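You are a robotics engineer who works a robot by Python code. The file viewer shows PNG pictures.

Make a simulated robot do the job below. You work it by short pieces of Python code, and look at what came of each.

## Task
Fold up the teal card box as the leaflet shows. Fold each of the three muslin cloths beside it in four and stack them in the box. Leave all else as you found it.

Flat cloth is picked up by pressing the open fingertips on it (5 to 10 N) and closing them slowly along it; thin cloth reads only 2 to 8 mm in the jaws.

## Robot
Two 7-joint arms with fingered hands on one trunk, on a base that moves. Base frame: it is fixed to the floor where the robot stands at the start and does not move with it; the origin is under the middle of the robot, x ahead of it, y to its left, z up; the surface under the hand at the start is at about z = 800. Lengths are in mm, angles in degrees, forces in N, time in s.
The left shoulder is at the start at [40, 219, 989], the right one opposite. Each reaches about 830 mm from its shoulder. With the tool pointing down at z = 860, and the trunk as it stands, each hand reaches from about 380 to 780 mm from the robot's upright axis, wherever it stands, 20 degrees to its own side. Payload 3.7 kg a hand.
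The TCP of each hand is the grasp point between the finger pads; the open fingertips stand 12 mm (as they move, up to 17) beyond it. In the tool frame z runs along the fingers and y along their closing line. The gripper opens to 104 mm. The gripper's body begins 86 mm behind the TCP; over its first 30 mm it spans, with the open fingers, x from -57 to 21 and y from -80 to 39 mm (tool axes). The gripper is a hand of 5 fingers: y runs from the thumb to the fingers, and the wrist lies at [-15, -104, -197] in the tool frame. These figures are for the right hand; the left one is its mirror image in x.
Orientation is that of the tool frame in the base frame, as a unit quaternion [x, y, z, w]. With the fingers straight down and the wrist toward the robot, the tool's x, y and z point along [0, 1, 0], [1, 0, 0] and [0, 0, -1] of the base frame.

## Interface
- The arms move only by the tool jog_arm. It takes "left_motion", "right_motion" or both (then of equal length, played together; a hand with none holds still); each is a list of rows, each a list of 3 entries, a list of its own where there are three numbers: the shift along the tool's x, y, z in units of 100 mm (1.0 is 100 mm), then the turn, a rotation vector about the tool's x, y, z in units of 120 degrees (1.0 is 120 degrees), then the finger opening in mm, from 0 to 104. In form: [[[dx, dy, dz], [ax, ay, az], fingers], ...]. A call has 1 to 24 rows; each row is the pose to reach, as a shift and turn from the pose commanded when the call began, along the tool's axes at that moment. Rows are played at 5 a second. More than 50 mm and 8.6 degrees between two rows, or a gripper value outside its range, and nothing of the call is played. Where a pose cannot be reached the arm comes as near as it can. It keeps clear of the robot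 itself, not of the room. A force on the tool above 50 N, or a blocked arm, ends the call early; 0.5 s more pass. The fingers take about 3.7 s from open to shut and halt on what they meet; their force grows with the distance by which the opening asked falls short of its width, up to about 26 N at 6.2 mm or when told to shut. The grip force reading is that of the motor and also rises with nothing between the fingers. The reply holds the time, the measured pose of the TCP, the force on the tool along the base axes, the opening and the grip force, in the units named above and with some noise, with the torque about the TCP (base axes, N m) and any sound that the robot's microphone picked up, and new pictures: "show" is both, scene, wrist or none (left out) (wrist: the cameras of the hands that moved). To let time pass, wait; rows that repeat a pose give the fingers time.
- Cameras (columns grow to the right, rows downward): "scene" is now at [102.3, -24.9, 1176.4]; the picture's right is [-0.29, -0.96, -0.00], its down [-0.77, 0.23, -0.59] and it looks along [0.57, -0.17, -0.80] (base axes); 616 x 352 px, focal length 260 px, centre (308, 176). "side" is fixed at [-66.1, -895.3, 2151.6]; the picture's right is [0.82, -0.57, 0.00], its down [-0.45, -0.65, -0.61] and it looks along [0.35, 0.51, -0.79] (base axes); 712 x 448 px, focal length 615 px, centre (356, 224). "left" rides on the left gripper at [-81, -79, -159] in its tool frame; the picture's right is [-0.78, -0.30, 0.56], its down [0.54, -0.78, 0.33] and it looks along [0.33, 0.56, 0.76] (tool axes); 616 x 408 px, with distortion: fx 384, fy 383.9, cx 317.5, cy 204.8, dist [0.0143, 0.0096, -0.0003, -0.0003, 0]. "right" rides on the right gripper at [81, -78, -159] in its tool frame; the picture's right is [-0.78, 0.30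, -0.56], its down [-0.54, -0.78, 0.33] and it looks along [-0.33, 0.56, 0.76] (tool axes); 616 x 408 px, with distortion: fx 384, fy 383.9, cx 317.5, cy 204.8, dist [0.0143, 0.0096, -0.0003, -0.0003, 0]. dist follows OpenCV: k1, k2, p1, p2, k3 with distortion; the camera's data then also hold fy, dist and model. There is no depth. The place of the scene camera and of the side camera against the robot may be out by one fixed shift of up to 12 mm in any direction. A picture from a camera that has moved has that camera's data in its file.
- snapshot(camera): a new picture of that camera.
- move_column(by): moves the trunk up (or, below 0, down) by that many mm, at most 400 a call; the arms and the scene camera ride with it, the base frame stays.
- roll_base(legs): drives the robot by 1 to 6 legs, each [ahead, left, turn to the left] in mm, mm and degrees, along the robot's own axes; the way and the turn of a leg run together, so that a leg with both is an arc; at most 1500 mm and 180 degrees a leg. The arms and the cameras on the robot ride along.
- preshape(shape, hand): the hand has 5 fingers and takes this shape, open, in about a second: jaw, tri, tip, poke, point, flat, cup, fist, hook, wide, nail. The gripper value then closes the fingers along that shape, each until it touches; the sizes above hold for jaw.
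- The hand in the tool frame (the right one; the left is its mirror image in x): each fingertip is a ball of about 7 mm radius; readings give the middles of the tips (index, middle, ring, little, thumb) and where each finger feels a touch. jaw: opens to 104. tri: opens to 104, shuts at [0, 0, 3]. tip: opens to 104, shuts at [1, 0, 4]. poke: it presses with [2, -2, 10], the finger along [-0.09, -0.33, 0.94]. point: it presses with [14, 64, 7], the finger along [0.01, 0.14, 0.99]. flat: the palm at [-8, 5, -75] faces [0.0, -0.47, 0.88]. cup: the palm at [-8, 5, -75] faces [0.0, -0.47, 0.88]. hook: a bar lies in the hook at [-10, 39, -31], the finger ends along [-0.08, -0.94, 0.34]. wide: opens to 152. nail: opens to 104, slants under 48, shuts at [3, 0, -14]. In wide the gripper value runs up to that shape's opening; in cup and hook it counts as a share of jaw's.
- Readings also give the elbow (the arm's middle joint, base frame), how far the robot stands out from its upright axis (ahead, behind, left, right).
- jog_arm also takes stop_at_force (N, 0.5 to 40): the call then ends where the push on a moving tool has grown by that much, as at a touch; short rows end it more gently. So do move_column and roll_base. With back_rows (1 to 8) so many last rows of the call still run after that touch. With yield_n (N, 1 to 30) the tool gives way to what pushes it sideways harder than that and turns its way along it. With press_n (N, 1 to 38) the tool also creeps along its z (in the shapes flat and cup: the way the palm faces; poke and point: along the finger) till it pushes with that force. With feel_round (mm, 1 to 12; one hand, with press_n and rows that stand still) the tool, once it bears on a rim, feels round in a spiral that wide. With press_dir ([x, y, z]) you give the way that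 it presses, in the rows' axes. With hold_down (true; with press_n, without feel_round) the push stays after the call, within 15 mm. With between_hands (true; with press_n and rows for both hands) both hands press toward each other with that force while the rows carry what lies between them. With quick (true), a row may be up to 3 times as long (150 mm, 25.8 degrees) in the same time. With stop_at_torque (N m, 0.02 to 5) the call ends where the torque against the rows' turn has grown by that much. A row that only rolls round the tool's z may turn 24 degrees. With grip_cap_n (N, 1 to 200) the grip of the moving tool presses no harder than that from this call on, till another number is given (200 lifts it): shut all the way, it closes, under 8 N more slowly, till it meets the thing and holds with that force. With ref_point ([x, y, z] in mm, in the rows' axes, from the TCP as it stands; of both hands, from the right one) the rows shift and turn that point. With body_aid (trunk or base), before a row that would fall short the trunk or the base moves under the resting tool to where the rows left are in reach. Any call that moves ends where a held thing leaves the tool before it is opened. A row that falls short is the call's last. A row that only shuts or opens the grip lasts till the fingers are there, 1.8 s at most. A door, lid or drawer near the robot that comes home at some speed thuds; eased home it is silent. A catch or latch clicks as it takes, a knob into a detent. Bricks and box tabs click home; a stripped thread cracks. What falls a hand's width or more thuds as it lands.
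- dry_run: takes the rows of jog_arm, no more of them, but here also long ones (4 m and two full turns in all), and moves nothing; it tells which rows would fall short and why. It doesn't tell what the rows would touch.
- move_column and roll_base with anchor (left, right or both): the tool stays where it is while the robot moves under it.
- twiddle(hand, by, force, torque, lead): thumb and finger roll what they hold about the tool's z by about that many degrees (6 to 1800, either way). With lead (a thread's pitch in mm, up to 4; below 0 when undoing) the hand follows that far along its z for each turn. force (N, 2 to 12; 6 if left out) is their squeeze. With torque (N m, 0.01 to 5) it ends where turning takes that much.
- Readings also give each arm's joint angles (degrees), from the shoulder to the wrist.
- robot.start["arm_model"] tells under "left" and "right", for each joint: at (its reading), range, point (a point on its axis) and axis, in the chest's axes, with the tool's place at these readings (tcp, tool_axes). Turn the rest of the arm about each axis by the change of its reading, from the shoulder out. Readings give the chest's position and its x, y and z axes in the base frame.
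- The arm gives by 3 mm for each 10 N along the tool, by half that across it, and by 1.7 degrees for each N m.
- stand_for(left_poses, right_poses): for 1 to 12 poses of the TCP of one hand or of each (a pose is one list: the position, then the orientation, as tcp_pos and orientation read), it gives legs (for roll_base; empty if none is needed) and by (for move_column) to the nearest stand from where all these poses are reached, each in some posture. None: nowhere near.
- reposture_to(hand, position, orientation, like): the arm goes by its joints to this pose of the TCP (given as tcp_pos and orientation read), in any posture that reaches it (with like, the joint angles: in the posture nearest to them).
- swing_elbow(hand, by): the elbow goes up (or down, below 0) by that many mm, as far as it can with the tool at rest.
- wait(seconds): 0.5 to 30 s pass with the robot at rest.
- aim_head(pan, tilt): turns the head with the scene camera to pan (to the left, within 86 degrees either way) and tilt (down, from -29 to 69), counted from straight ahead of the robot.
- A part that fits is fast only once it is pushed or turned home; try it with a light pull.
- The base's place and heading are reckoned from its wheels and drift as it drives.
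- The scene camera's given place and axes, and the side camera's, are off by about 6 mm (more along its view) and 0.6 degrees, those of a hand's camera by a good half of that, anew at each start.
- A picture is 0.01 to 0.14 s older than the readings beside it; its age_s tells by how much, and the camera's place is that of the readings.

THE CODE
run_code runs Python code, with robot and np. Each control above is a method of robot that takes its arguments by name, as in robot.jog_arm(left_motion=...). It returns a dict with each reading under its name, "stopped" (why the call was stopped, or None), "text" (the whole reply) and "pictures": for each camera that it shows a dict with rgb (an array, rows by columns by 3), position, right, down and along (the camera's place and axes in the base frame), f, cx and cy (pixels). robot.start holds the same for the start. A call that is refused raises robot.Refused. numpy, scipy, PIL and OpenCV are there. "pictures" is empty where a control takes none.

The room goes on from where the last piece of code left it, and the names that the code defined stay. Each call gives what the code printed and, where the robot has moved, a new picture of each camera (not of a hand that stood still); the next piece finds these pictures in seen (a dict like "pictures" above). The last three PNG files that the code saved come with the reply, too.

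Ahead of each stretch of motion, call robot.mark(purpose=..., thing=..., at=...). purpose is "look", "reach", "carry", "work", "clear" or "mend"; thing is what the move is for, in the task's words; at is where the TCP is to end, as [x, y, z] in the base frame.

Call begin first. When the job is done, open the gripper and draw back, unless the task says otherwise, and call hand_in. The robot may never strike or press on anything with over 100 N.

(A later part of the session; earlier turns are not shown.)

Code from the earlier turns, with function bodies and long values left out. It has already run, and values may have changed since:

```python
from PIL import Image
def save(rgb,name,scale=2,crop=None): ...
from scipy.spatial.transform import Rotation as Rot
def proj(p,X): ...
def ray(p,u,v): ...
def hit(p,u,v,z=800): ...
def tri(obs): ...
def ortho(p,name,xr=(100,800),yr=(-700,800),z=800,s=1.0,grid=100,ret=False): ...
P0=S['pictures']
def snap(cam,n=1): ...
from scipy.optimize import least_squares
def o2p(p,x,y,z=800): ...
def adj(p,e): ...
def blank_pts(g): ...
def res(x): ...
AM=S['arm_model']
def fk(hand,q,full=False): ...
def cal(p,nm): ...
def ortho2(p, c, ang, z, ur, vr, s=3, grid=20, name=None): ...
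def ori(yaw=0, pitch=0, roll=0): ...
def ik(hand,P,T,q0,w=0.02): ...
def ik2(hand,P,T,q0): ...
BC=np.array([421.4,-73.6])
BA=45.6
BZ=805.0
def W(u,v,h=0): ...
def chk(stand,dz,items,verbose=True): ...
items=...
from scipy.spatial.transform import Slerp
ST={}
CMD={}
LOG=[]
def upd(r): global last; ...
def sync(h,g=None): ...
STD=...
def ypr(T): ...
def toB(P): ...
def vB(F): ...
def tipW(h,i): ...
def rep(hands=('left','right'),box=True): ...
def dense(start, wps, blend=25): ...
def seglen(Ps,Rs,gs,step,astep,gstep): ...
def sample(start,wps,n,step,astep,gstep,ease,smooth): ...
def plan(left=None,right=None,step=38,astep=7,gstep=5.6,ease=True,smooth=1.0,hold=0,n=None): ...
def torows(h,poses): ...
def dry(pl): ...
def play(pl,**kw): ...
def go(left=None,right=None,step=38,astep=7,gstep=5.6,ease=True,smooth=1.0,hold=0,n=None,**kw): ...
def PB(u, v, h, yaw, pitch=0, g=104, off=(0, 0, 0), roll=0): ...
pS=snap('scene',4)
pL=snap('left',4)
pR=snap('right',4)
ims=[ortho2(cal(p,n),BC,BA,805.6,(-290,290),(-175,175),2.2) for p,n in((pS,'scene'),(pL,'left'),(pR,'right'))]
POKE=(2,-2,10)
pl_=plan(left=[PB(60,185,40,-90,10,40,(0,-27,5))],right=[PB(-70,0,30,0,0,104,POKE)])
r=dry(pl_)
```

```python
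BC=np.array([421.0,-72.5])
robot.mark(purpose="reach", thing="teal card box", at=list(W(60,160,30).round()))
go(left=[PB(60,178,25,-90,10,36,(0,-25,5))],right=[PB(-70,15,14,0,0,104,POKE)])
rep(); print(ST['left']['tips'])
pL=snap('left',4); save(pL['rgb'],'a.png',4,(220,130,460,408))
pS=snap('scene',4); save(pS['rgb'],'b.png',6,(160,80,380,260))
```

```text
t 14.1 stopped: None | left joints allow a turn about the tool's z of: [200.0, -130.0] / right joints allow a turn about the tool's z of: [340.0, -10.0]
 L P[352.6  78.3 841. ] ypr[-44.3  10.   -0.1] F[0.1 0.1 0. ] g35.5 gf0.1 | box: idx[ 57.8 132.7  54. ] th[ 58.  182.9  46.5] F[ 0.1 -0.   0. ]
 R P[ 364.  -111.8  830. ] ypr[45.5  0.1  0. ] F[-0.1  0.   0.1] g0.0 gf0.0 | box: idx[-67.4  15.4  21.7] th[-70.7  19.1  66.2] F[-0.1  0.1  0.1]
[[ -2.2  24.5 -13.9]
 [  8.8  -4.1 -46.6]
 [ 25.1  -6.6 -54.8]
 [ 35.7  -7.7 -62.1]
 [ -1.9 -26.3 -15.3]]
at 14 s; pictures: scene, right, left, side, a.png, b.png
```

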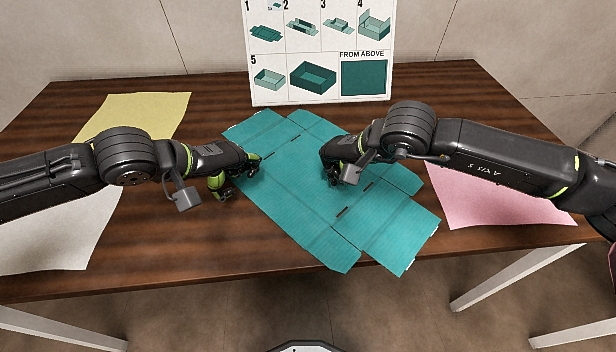

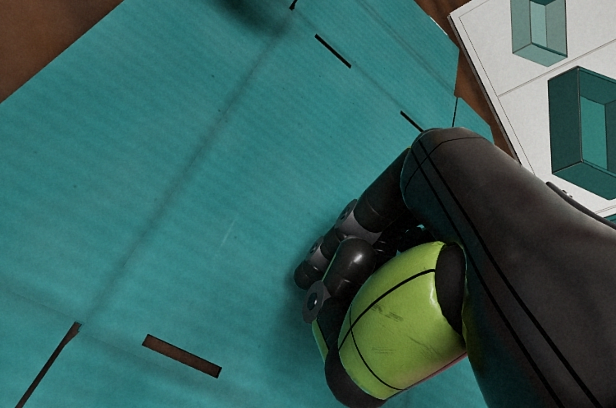

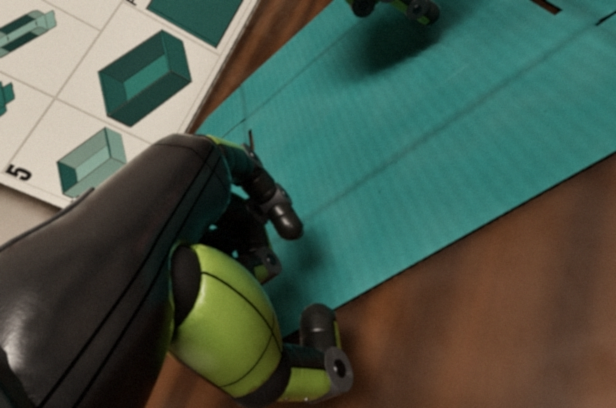

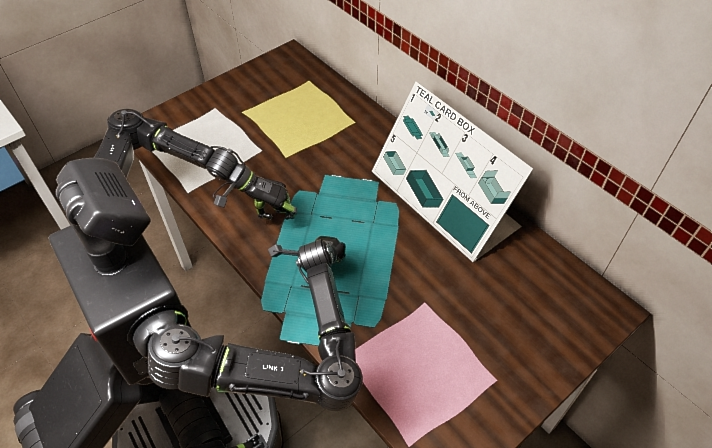

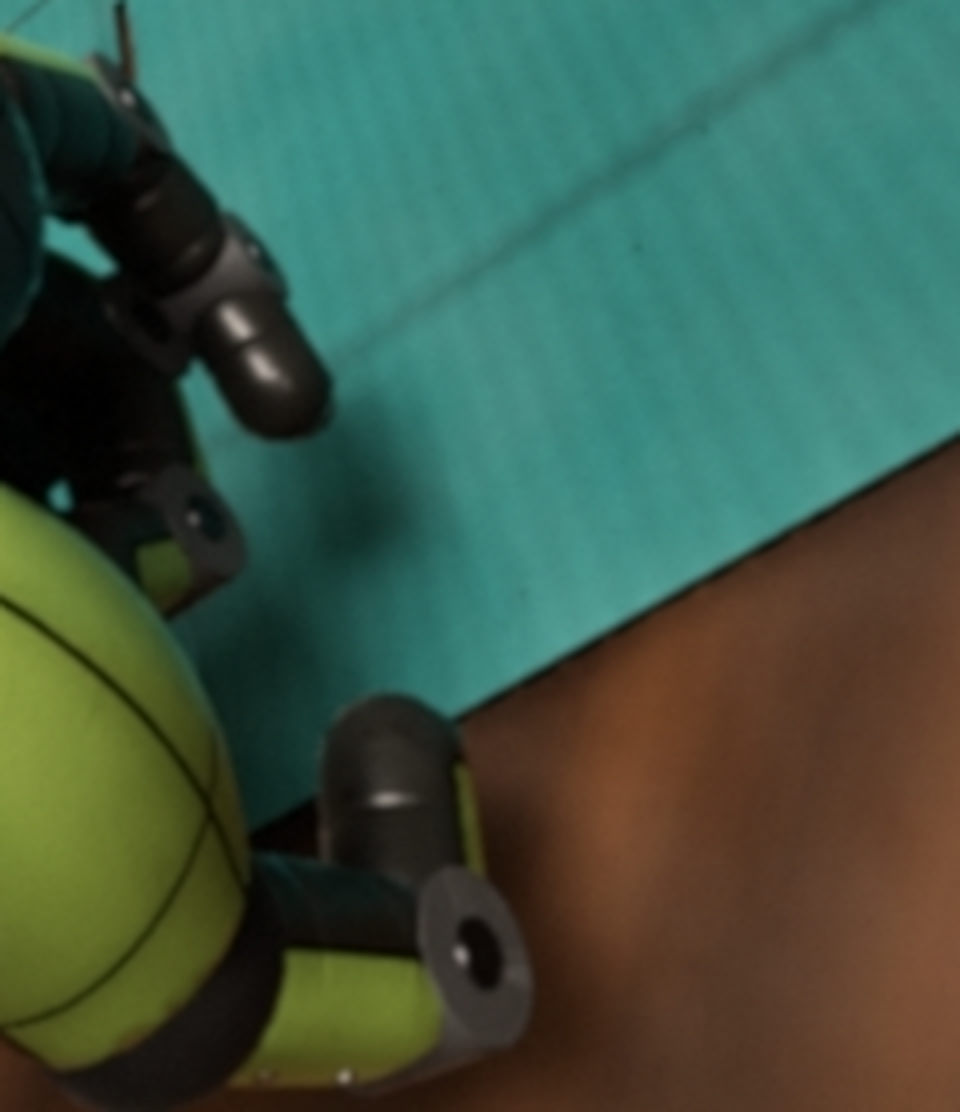

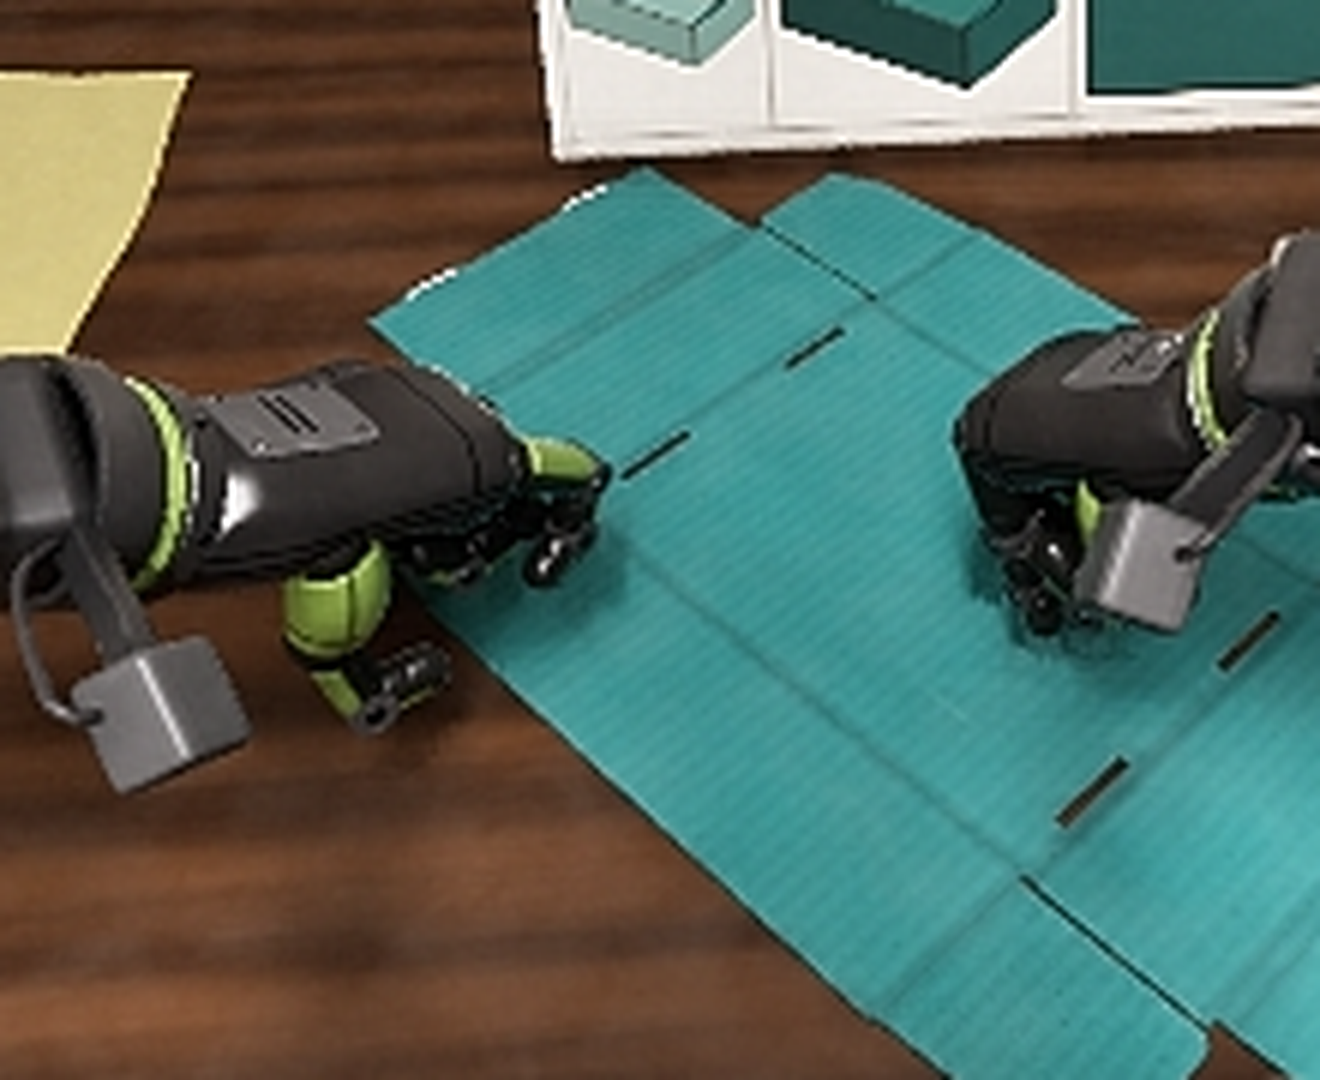

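```python
def toolray(h,p,u,v,xplane):
    s=ST[h]; o=s['T'].T@(p['position']-s['P']); d=s['T'].T@ray(p,u,v); return o+d*(xplane-o[0])/d[0]
for nm,q in (('raw',pL),('cal',cal(pL,'left'))):
    print(nm,'thumb tip',toolray('left',q,317,319,-1.9),'hub',toolray('left',q,339.5,367.5,-10),'index tip',toolray('left',q,289.5,226,-2.2),'hub',toolray('left',q,284,193,-10))
    print(proj(q,tipW('left',4)),proj(q,tipW('left',0)))
X,e=tri([(cal(pL,'left'),339.5,367.5),(cal(pS,'scene'),222.5,198.8)]); print(ST['left']['T'].T@(X-ST['left']['P']),e)
X,e=tri([(cal(pL,'left'),317,319),(cal(pS,'scene'),230.8,191.3)]); print(ST['left']['T'].T@(X-ST['left']['P']),e)
robot.mark(purpose="work", thing="teal card box", at=list(W(-70,15,10).round()))
r=go(right=[PB(-70,15,-12,0,0,104,POKE)],step=4,ease=False,stop_at_force=3); rep(['right'])
def hold(h,n=12,rows=5):
    r=upd(robot.jog_arm(**{h+'_motion':[[[0,0,0],[0,0,0],float(CMD[h][2])]]*rows},press_n=n,hold_down=True)); sync(h); return r
r=hold('right',12); print(r['text'])
```

```text
raw thumb tip [ -1.9 -25.4 -18.9] hub [-10.  -48.7 -27.8] index tip [ -2.2  23.4 -18. ] hub [-10.  35. -27.]
[322.4 321.9] [293.9 226.5]
cal thumb tip [ -1.9 -31.5 -22.7] hub [-10.  -54.1 -31.9] index tip [ -2.2  15.6 -21.4] hub [-10.   26.6 -30.4]
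[323.  309.3] [294.1 215.9]
[ -7.9 -53.9 -25.7] [np.float64(1.6), np.float64(1.6)]
[ -3.8 -32.7 -22.3] [np.float64(2.1), np.float64(2.1)]
t 15.8 stopped: stopped in row 6 (right hand): the force on the tool changed by as much as was asked; the commanded pose now lies on the row's line, as far along as the tool got | right_touch: [[4.8, 2.1, 10.7], -, -, -, -] / right joints allow a turn about the tool's z of: [330.0, -10.0] / stopped in row 6 (right hand): the force on the tool changed by as much as was asked; the commanded pose now lies on the row's line, as far along as the tool got
 R P[ 364.  -112.3  815.8] ypr[45.5  0.1  0. ] F[ 0.1 -0.2  0.5] g0.0 gf0.1 | box: idx[-67.6  15.6   8.9] th[-71.1  18.8  52. ] F[-0.1 -0.2  0.5]
t: 17.3
left_tcp_pos: [352.4, 79.1, 840.8]
left_orientation: [0.918, 0.387, 0.033, 0.081]
left_force: [0.0, 0.0, 0.1]
left_mean force: [0.05, -0.03, -0.04]
left_torque: [0.0, 0.0, 0.0]
left_grip_width: 35.5
left_gripper_force: 0.0
left_shape: nail
left_fingertips: [[-2.2, 24.5, -13.9], [8.8, -4.1, -46.6], [25.1, -6.6, -54.8], [35.7, -7.7, -62.1], [-1.9, -26.3, -15.3]]
left_joint angles: [74.1, 60.4, -81.8, 123.4, 61.5, -45.6, 26.2]
left_elbow: [110.9, 435.9, 1022.9]
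right_tcp_pos: [364.2, -111.9, 815.8]
right_orientation: [0.379, 0.926, 0.007, 0.003]
right_force: [2.2, 2.0, 12.3]
right_mean force: [1.96, 1.69, 9.75]
right_still pressing with: 12
right_torque: [0.09, -0.01, -0.01]
right_grip_width: 0.0
right_gripper_force: 0.2
right_shape: poke
right_fingertips: [[2.0, 0.9, 2.4], [-9.4, -4.6, -47.1], [-25.3, -6.1, -55.1], [-37.4, -8.6, -62.0], [5.9, -2.7, -41.2]]
right_touch: [[4.6, 2.9, 11.0], -, -, -, -]
right_joint angles: [71.5, 42.2, -78.2, 113.8, -119.7, 60.3, -152.0]
right_elbow: [178.9, -467.2, 993.1]
right joints allow a turn about the tool's z of: [330.0, -10.0]
trunk travel left (down, up): [-305.0, 166.0]
robot x, y, heading: [-95.4, -46.6, 0.2]
stands out: [530.0, 400.0, 550.0, 480.0]
chest position: [-96.5, -48.3, 1067.2]
chest axes: [[1.0, -0.0005, -0.0007], [0.0005, 1.0, -0.001], [0.0007, 0.001, 1.0]]
head pan, tilt: [0.0, 50.0]
at 17 s; pictures: scene, right, side
```

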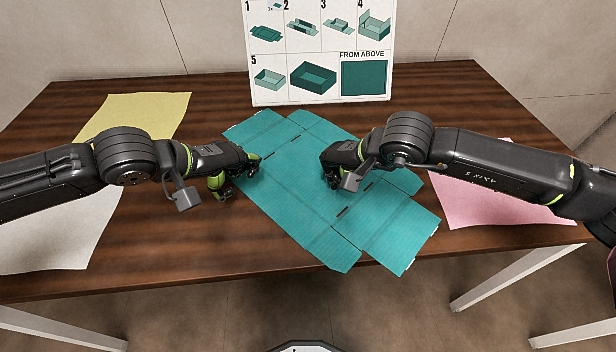

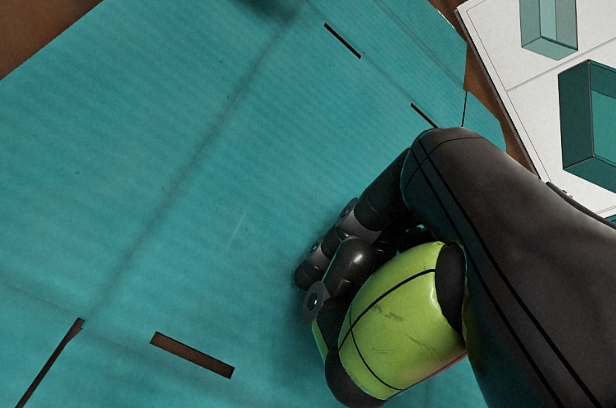

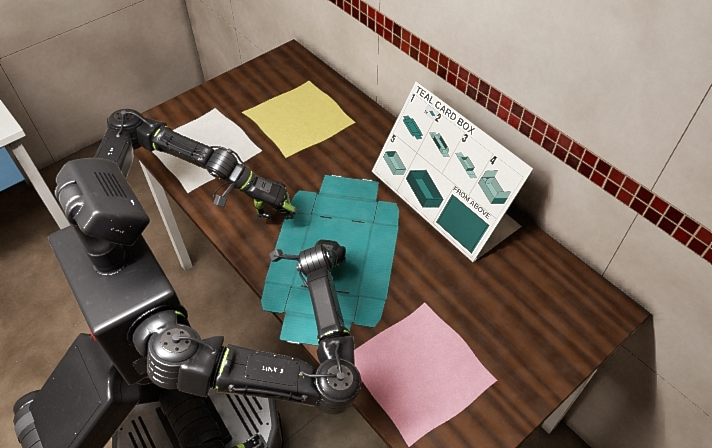

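```python
TH=(-1.9,-26.3,-15.3); IX=(-2.2,24.5,-13.9)
def rep(hands=('left','right'),box=True):
    ex=[l for l in last['text'].split('\n') if not l.startswith(STD) and 'joints allow' not in l and not l.startswith('stopped')]
    print('t',last['t'],'| stopped:',(last['stopped'] or '')[:90],'|',' / '.join(ex))
    for h in hands:
        s=ST[h]; print(f" {h[0].upper()} P{s['P']} ypr{ypr(s['T'])} g{s['g']} gf{s['gf']}"+(f" | box: idx{toB(tipW(h,0))} th{toB(tipW(h,4))} F{vB(s['F'])}" if box else f" F{s['F']}"))
robot.mark(purpose="reach", thing="teal card box", at=list(PB(60,173,6,-90,10,36,TH)[0].round()))
go(left=[PB(60,174,14,-90,10,36,TH)],step=15); 
go(left=[PB(60,174,-2,-90,10,36,TH)],step=2.5,ease=False,stop_at_force=2); rep()
pL=snap('left',3); save(pL['rgb'],'a.png',6,(250,240,420,408))
```

```text
t 20.4 | stopped: stopped in row 7 (left hand): the force on the tool changed by as much as was asked; the c | right_still pressing with: 12 / right_touch: [[5.3, 3.7, 10.8], -, -, -, -]
 L P[359.9  74.2 798.9] ypr[-44.3  10.   -0.1] g35.7 gf0.1 | box: idx[ 59.9 124.6  11.9] th[ 60.1 174.9   4.4] F[-0.1  0.2  0. ]
 R P[ 363.7 -112.2  815.9] ypr[45.6  0.9 -0. ] g0.0 gf0.1 | box: idx[-66.8  15.5   8.5] th[-71.5  19.2  51.9] F[ 2.8  0.3 13.2]
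at 20 s; pictures: scene, left, side, a.png
```

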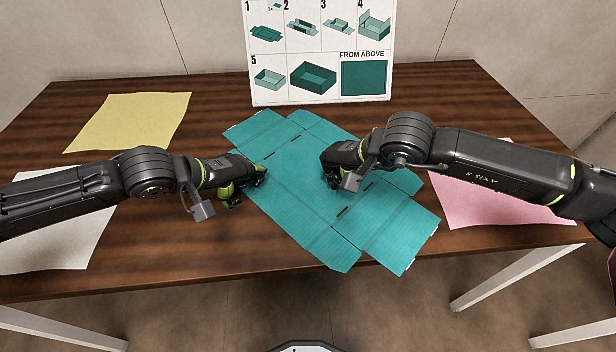

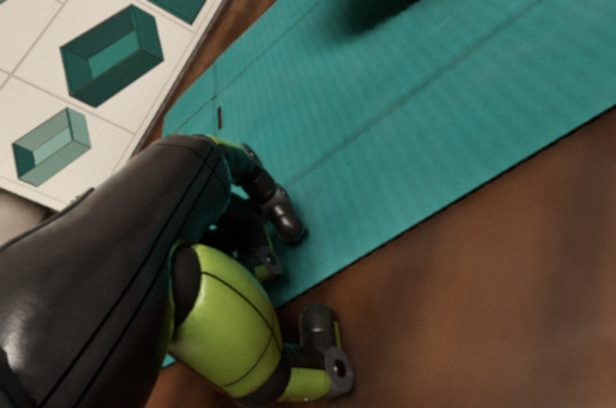

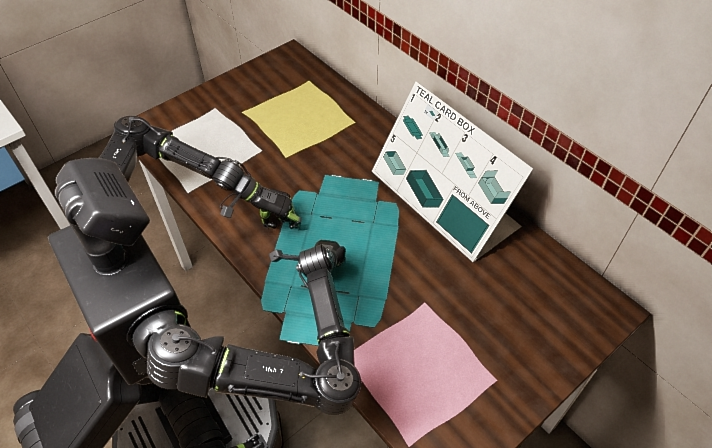

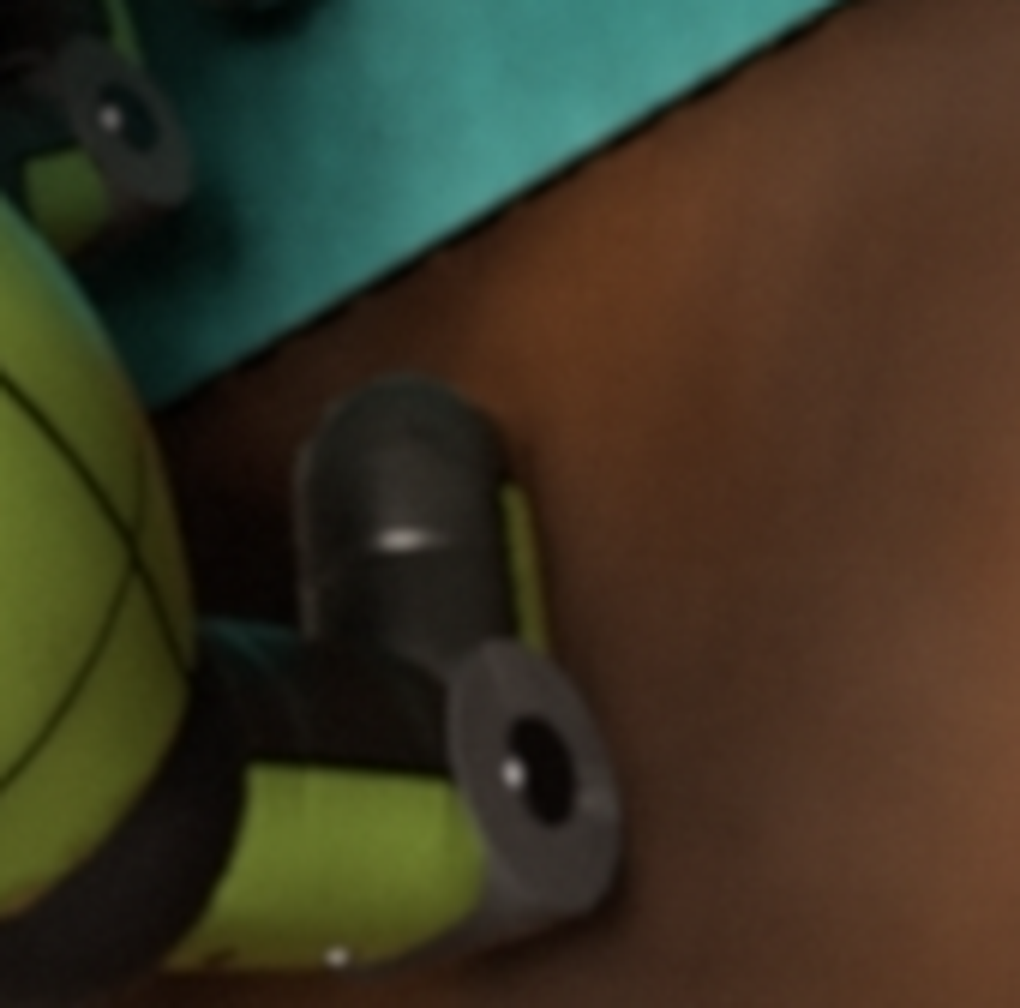

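```python
robot.mark(purpose="work", thing="teal card box", at=list(PB(60,163,4,-90,10,36,TH)[0].round()))
go(left=[PB(60,163,4.2,-90,10,36,TH)],step=1.6,ease=False,hold=2,press_n=2.5); rep(); print(ST['left']['tips'][4],ST['left']['M'])
pL=snap('left',3); save(pL['rgb'],'a.png',6,(250,240,420,408))
```

```text
t 22.6 | stopped:  | left_mean force: [-0.92, 0.42, 2.48] / left_touch: [-, -, -, -, [2.8, -27.0, -7.8]] / right_mean force: [1.59, 1.42, 12.72] / right_still pressing with: 12 / right_touch: [[4.9, 4.5, 11.5], -, -, -, -]
 L P[368.   66.3 798.9] ypr[-44.3  10.   -0.1] g35.4 gf0.1 | box: idx[ 60.  113.3  11.9] th[ 60.2 163.5   4.4] F[-0.4  0.9  2.3]
 R P[ 363.3 -112.4  815.4] ypr[45.5  0.9 -0. ] g0.0 gf0.0 | box: idx[-67.2  15.6   8. ] th[-71.9  19.3  51.4] F[ 2.1 -0.3 12.6]
[ -1.9 -26.3 -15.3] [0.1 0.  0. ]
at 23 s; pictures: scene, left, side, a.png
```

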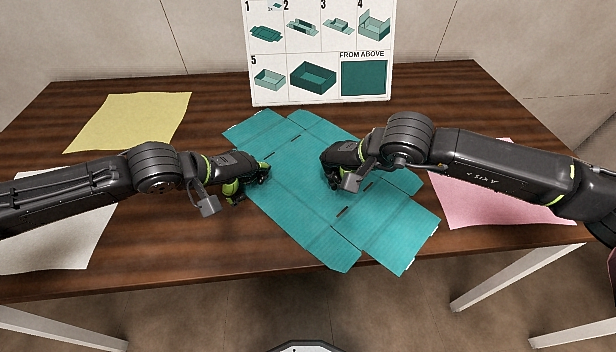

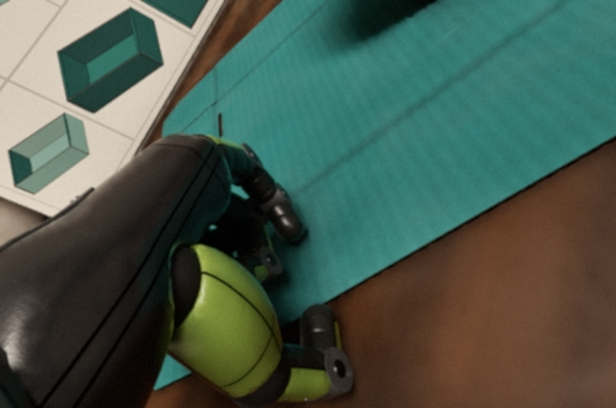

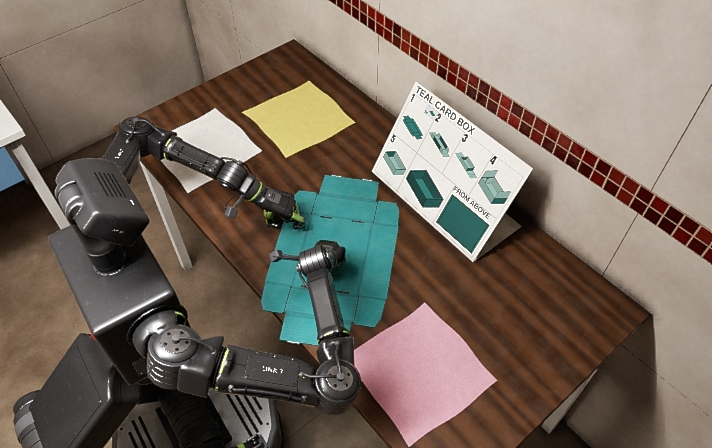

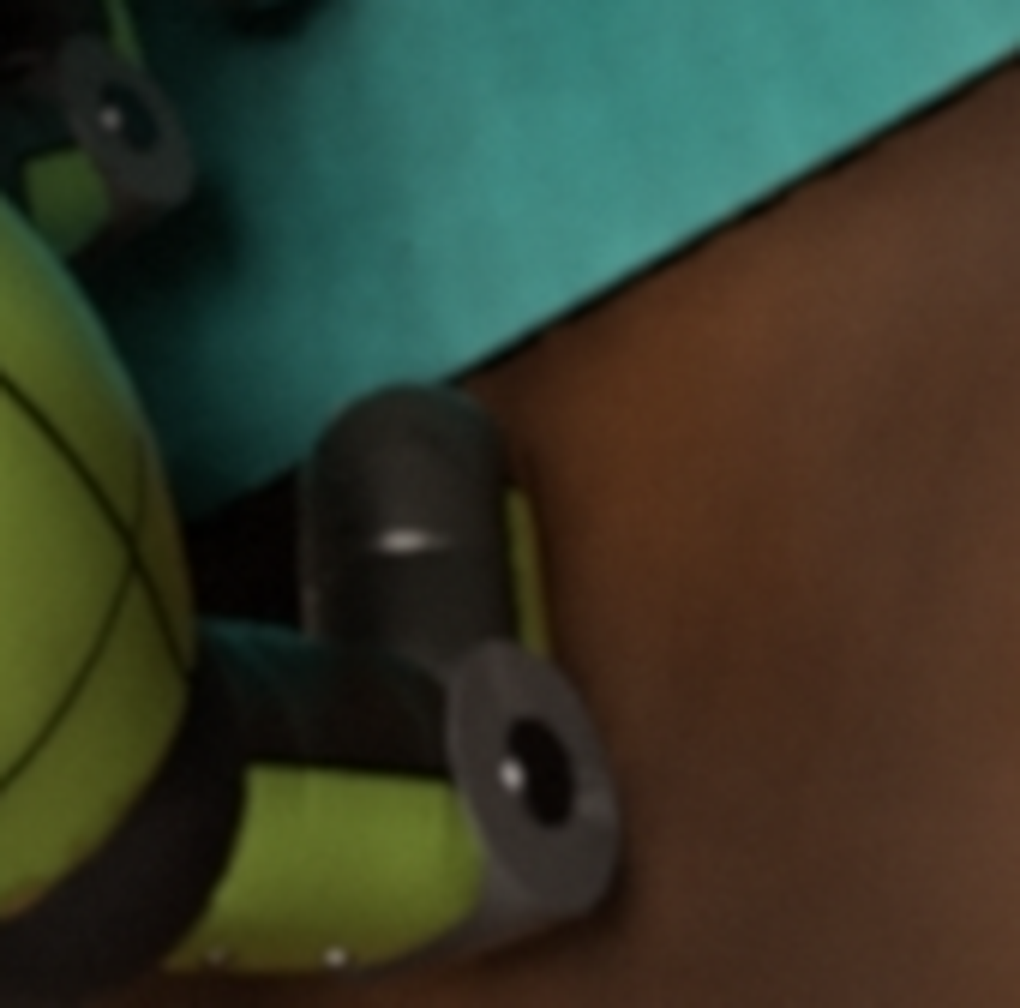

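```python
go(left=[PB(60,159,4.3,-90,10,36,TH)],step=1.2,ease=False,hold=2,press_n=2.5); rep(); print(ST['left']['tips'][4],ST['left']['M'])
pL=snap('left',3); save(pL['rgb'],'a.png',6,(250,240,420,408))
```

```text
t 24.2 | stopped:  | left_mean force: [-1.51, 2.66, 1.97] / left_touch: [-, -, -, -, [2.0, -22.9, -7.2]] / right_mean force: [1.88, 0.82, 12.69] / right_still pressing with: 12 / right_touch: [[5.0, 4.0, 11.0], -, -, -, -]
 L P[371.   63.6 799.2] ypr[-44.1   9.9   0.1] g35.7 gf0.1 | box: idx[ 60.1 109.2  12.1] th[ 59.8 160.3   3.4] F[1.  3.9 0.7]
 R P[ 363.4 -112.3  815.4] ypr[45.4  0.9 -0.1] g0.0 gf0.1 | box: idx[-69.   15.4   7.1] th[-71.8  19.4  51.3] F[ 1.9 -0.8 12.8]
[ -2.3 -27.4 -14.1] [-0.1  0.  -0. ]
at 24 s; pictures: scene, left, side, a.png
```

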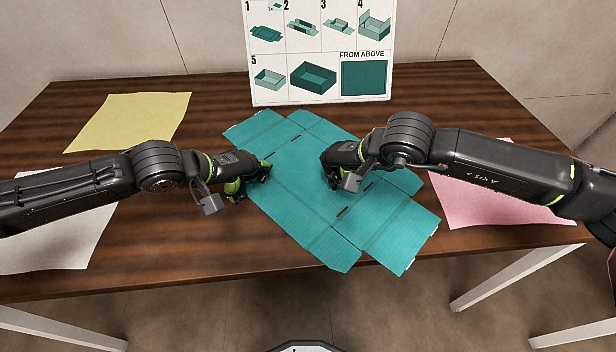

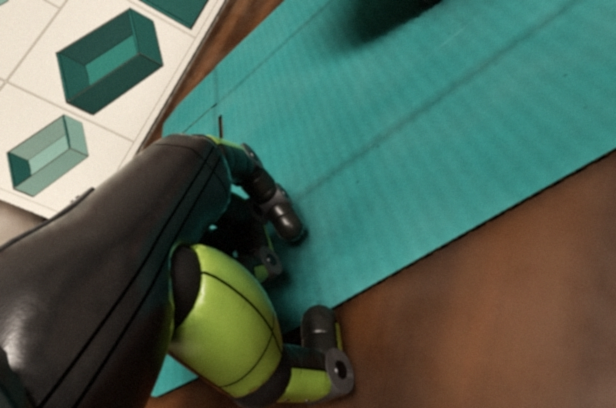

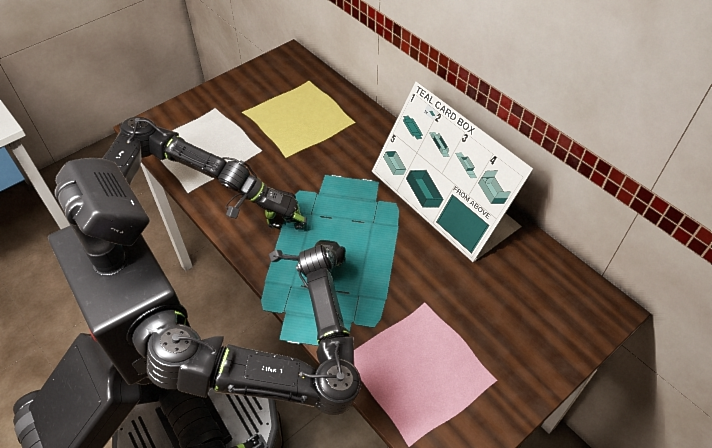

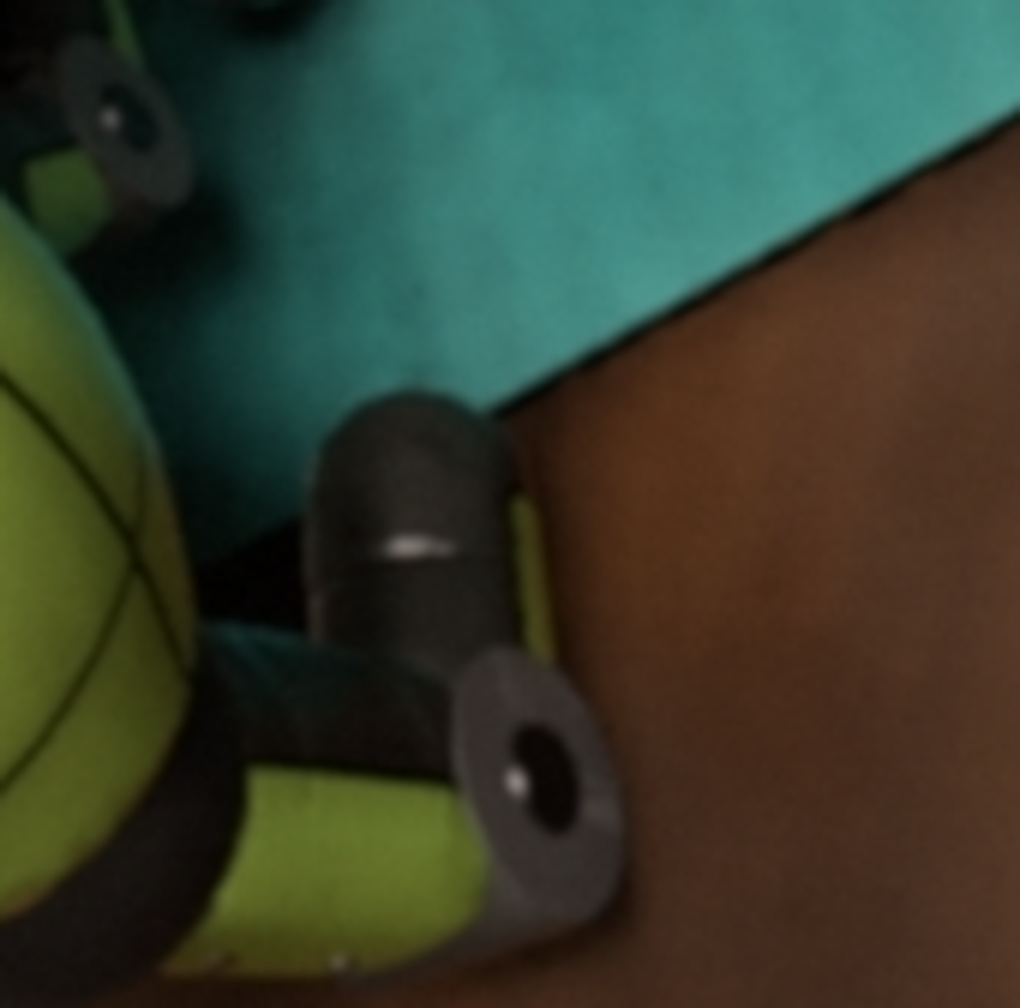

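```python
sync('left',36)
c0=toB(CMD['left'][0]+CMD['left'][1]@np.array(TH)); print(c0)
P,T,g=CMD['left']
def dB(du,dv,dh): return W(du,dv,dh)-W(0,0,0)
go(left=[(P+dB(0,-1.0,3),T,36),(P+dB(0,-1.8,9),T,36)],step=2.2,ease=False,smooth=0); rep(); print(ST['left']['tips'][4],ST['left']['M'])
pL=snap('left',3); save(pL['rgb'],'a.png',4,(250,140,616,408))
```

```text
[ 60.2 159.5   4.8]
t 26.4 | stopped:  | right_still pressing with: 12 / right_touch: [[5.1, 5.0, 10.8], -, -, -, -]
 L P[372.2  61.5 807.3] ypr[-44.2  10.1  -0. ] g35.2 gf0.0 | box: idx[ 59.5 106.9  20.3] th[ 59.9 156.   12.2] F[ 0.2  0.1 -0.3]
 R P[ 362.8 -113.3  815.4] ypr[45.5  0.8 -0.1] g0.0 gf0.1 | box: idx[-68.8  14.9   7.3] th[-72.8  19.1  51.4] F[-1.4 -0.4 13.7]
[ -1.6 -25.2 -14.5] [-0.1  0.  -0. ]
at 26 s; pictures: scene, left, side, a.png
```

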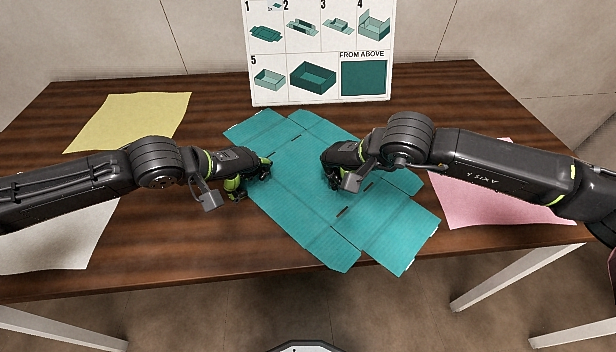

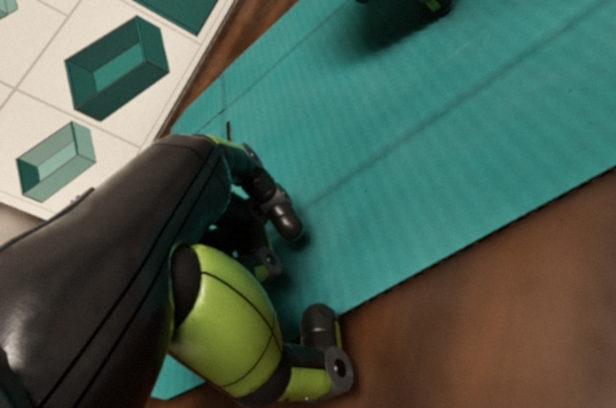

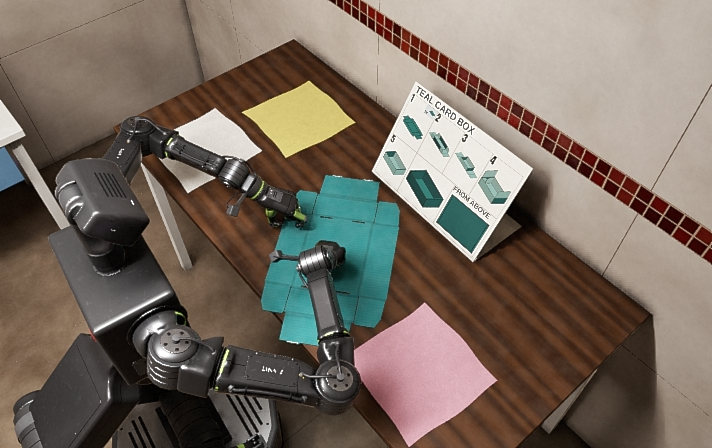

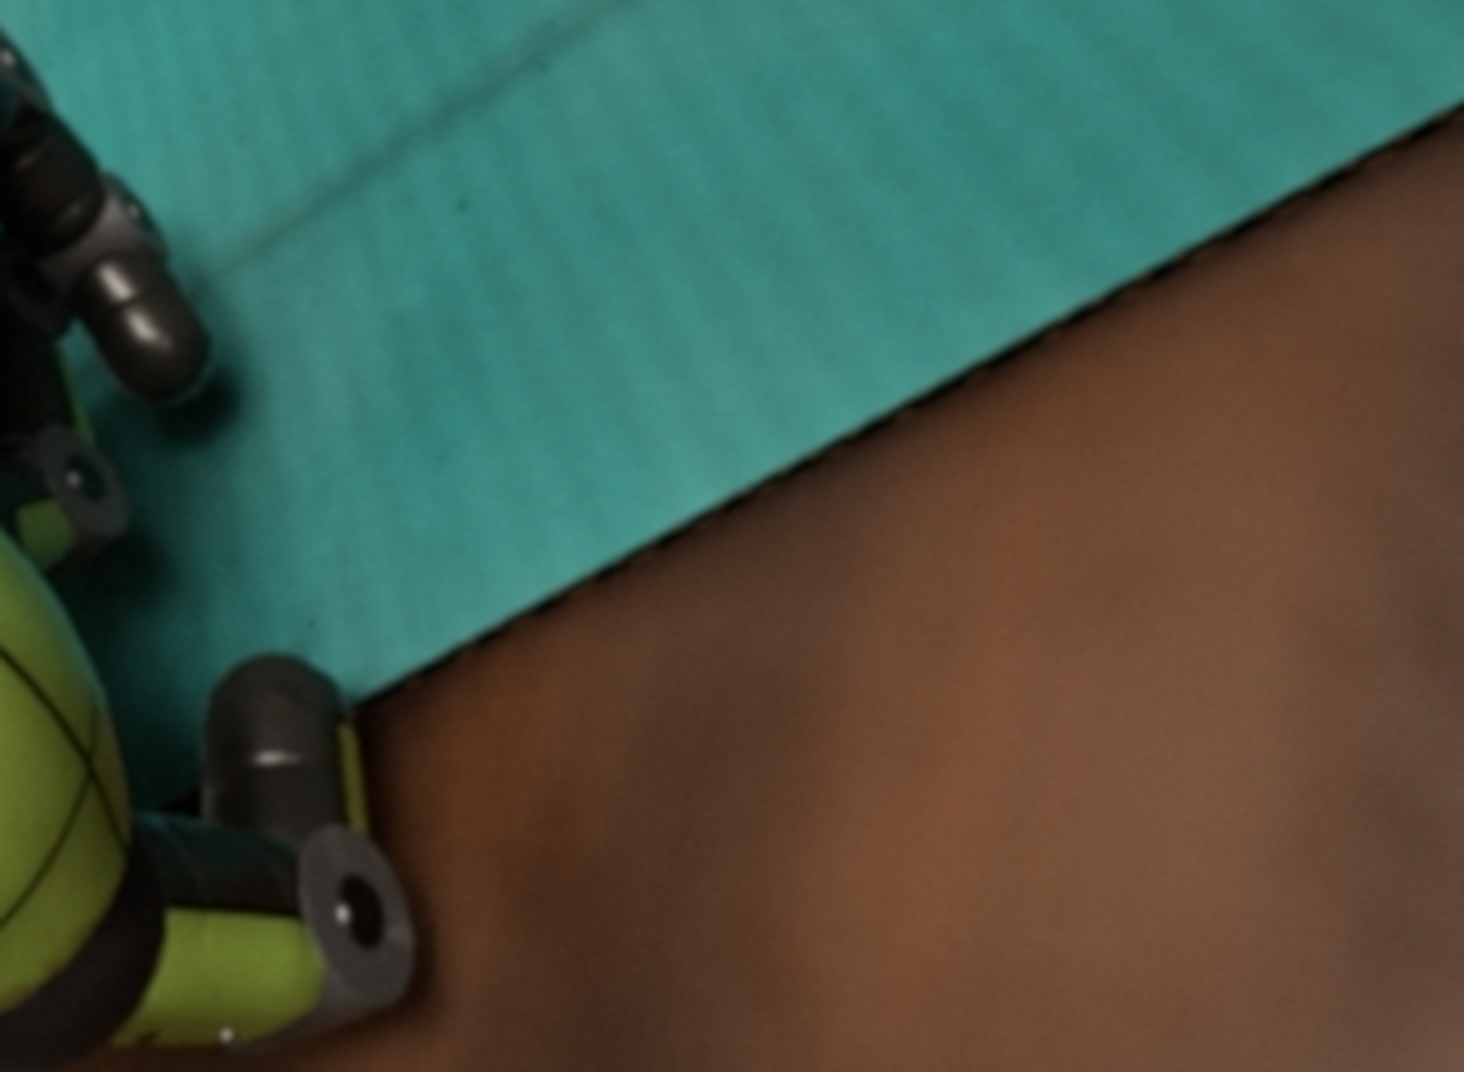

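```python
def outline():
    q=[(0,159.5),(120.5,159.5),(120.5,158),(178,153.5),(202.5,141.5),(202.5,93),(197,88.5),(197,84),(274,80.7),(274,0)]
    q=q+[(a,-b) for a,b in q[::-1]]; return np.array(q+[(-a,b) for a,b in q[::-1]])
def teal(rgb):
    a=np.asarray(rgb).astype(float); return (a[...,1]+a[...,2])/2-a[...,0]
from scipy.ndimage import map_coordinates, gaussian_filter
def fit_edges(p,segs,c,ang,z=805.0,rng=8,it=3,verbose=True):
    # segs: list of (u0,v0,u1,v1) with teal on the left of the direction; fits planar pose
    tl=teal(p['rgb']); c=np.array(c,float)
    for k in range(it):
        ca,sa=np.cos(np.radians(ang)),np.sin(np.radians(ang)); Rm=np.array([[ca,-sa],[sa,ca]]); A=[];b=[]
        for s in segs:
            a0,a1=np.array(s[:2],float),np.array(s[2:],float); L=np.linalg.norm(a1-a0); t=(a1-a0)/L; n=np.array([t[1],-t[0]])
            for d in np.arange(4,L-3,5):
                m=Rm@(a0+t*d); nw=Rm@n; o=np.arange(-rng,rng+.01,.25); X=np.c_[c+m+o[:,None]*nw,np.full(len(o),z)]
                uv=proj(p,X)-0.5
                if uv.min()<1 or uv[:,0].max()>tl.shape[1]-2 or uv[:,1].max()>tl.shape[0]-2: continue
                pr=map_coordinates(tl,uv.T[::-1],order=1); hi,lo=pr[:6].mean(),pr[-6:].mean()
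                if hi<35 or lo>-12: continue
                j=np.where(pr<hi*0.5)[0][0]
                A.append([nw[0],nw[1],m[0]*nw[1]-m[1]*nw[0]]); b.append(o[j])
        A=np.array(A);b=np.array(b); f=least_squares(lambda x:np.r_[A@x-b,x*[.01,.01,1]],np.zeros(3),loss='soft_l1',f_scale=0.7)
        c=c+f.x[:2]; ang+=np.degrees(f.x[2]); rng=max(5,rng*.7)
    if verbose: print('fit',c,round(ang,2),'n',len(b),'res',np.median(np.abs(f.fun)).round(2))
    return c,ang
ol=outline()[::-1]; SEG=[(*ol[i],*ol[i+1]) for i in range(len(ol)-1) if np.linalg.norm(ol[i+1]-ol[i])>15]
fit_edges(cal(P0['side'],'side'),SEG,BC,BA); fit_edges(cal(snap('side',3),'side'),SEG,BC,BA)
fit_edges(cal(P0['scene'],'scene'),SEG,BC,BA); fit_edges(cal(pS,'scene'),SEG,BC,BA); pS=snap('scene',3); fit_edges(cal(pS,'scene'),SEG,BC,BA)
ortho2(cal(pS,'scene'),BC,BA,805.6,(-290,290),(-175,175),2.2,name='a.png');
```

```text
fit [422.4 -74.2] 45.69 n 214 res 1.07
fit [421.9 -74.4] 45.4 n 213 res 0.83
fit [421.5 -73.4] 45.64 n 289 res 0.47
fit [420.6 -71.9] 45.72 n 194 res 0.45
fit [420.8 -72.9] 45.38 n 202 res 0.46
at 26 s; pictures: a.png
```

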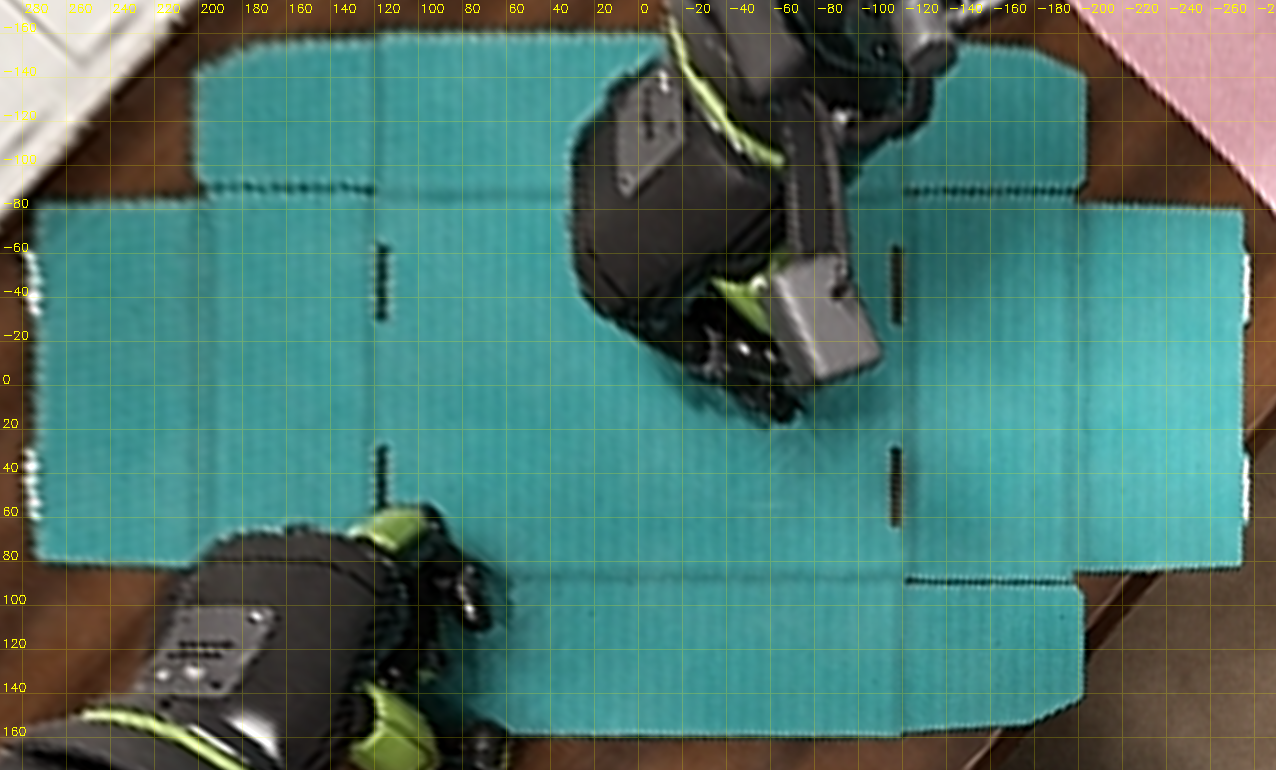

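```python
BC=np.array([420.8,-72.9]); BA=45.38
THO=(0.3,-59.5,2.1); IXO=(0.2,55.5,2.3)
robot.mark(purpose="mend", thing="teal card box", at=list(PB(35,168,5,-90,6,104,THO)[0].round()))
sync('left',36); P,T,g=CMD['left']
e=PB(35,169,12,-90,6,104,THO)
go(left=[(P+dB(-3,-5,22),T,50),(e[0]+[0,0,4],e[1],90),e],smooth=0.5); rep(); print(ST['left']['tips'][[0,4]])
go(left=[PB(35,169,-2,-90,6,104,THO)],step=2.5,ease=False,stop_at_force=2); rep(['left'])
sync('right',104); hold('right',18,3); rep(['right'])
pL=snap('left',3); save(pL['rgb'],'a.png',3,(150,140,616,408))
```

```text
t 30.0 | stopped:  | right_still pressing with: 12 / right_touch: [[4.9, 5.7, 11.3], -, -, -, -]
 L P[366.6  28.2 825.7] ypr[-45.    6.    0.2] g95.2 gf0.0 | box: idx[32.5 52.4 23.9] th[ 34.4 168.1  13.5] F[ 0.1  0.2 -0.1]
 R P[ 362.  -114.   815.7] ypr[45.6  0.8 -0.1] g0.0 gf0.1 | box: idx[-68.4  14.3   6.6] th[-73.5  19.   51.7] F[-3.4  0.  14.8]
[[ -1.   57.2   2.8]
 [  0.1 -58.9   1. ]]
t 31.8 | stopped: stopped in row 6 (left hand): the force on the tool changed by as much as was asked; the c | left_touch: [-, -, -, -, [0.0, -59.6, 8.9]] / right_still pressing with: 12 / right_touch: [[5.5, 5.8, 11.5], -, -, -, -]
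 L P[366.9  28.  815.8] ypr[-45.2   6.2   0.2] g95.0 gf0.1 | box: idx[32.4 52.1 14.1] th[ 34.9 168.5   3. ] F[0.2 0.1 0.5]
t 32.8 | stopped:  | left_mean force: [-0.13, 0.19, 0.35] / left_touch: [-, -, -, -, [0.8, -59.3, 7.9]] / right_mean force: [-2.44, -1.55, 17.83] / right_still pressing with: 18 / right_touch: [[4.6, 6.1, 10.7], -, -, -, -]
 R P[ 362.1 -114.1  815.6] ypr[45.6  1.   0. ] g0.0 gf0.0 | box: idx[-68.4  14.2   6.5] th[-73.7  18.8  51.6] F[-2.5  1.2 18.9]
at 33 s; pictures: scene, left, side, a.png
```

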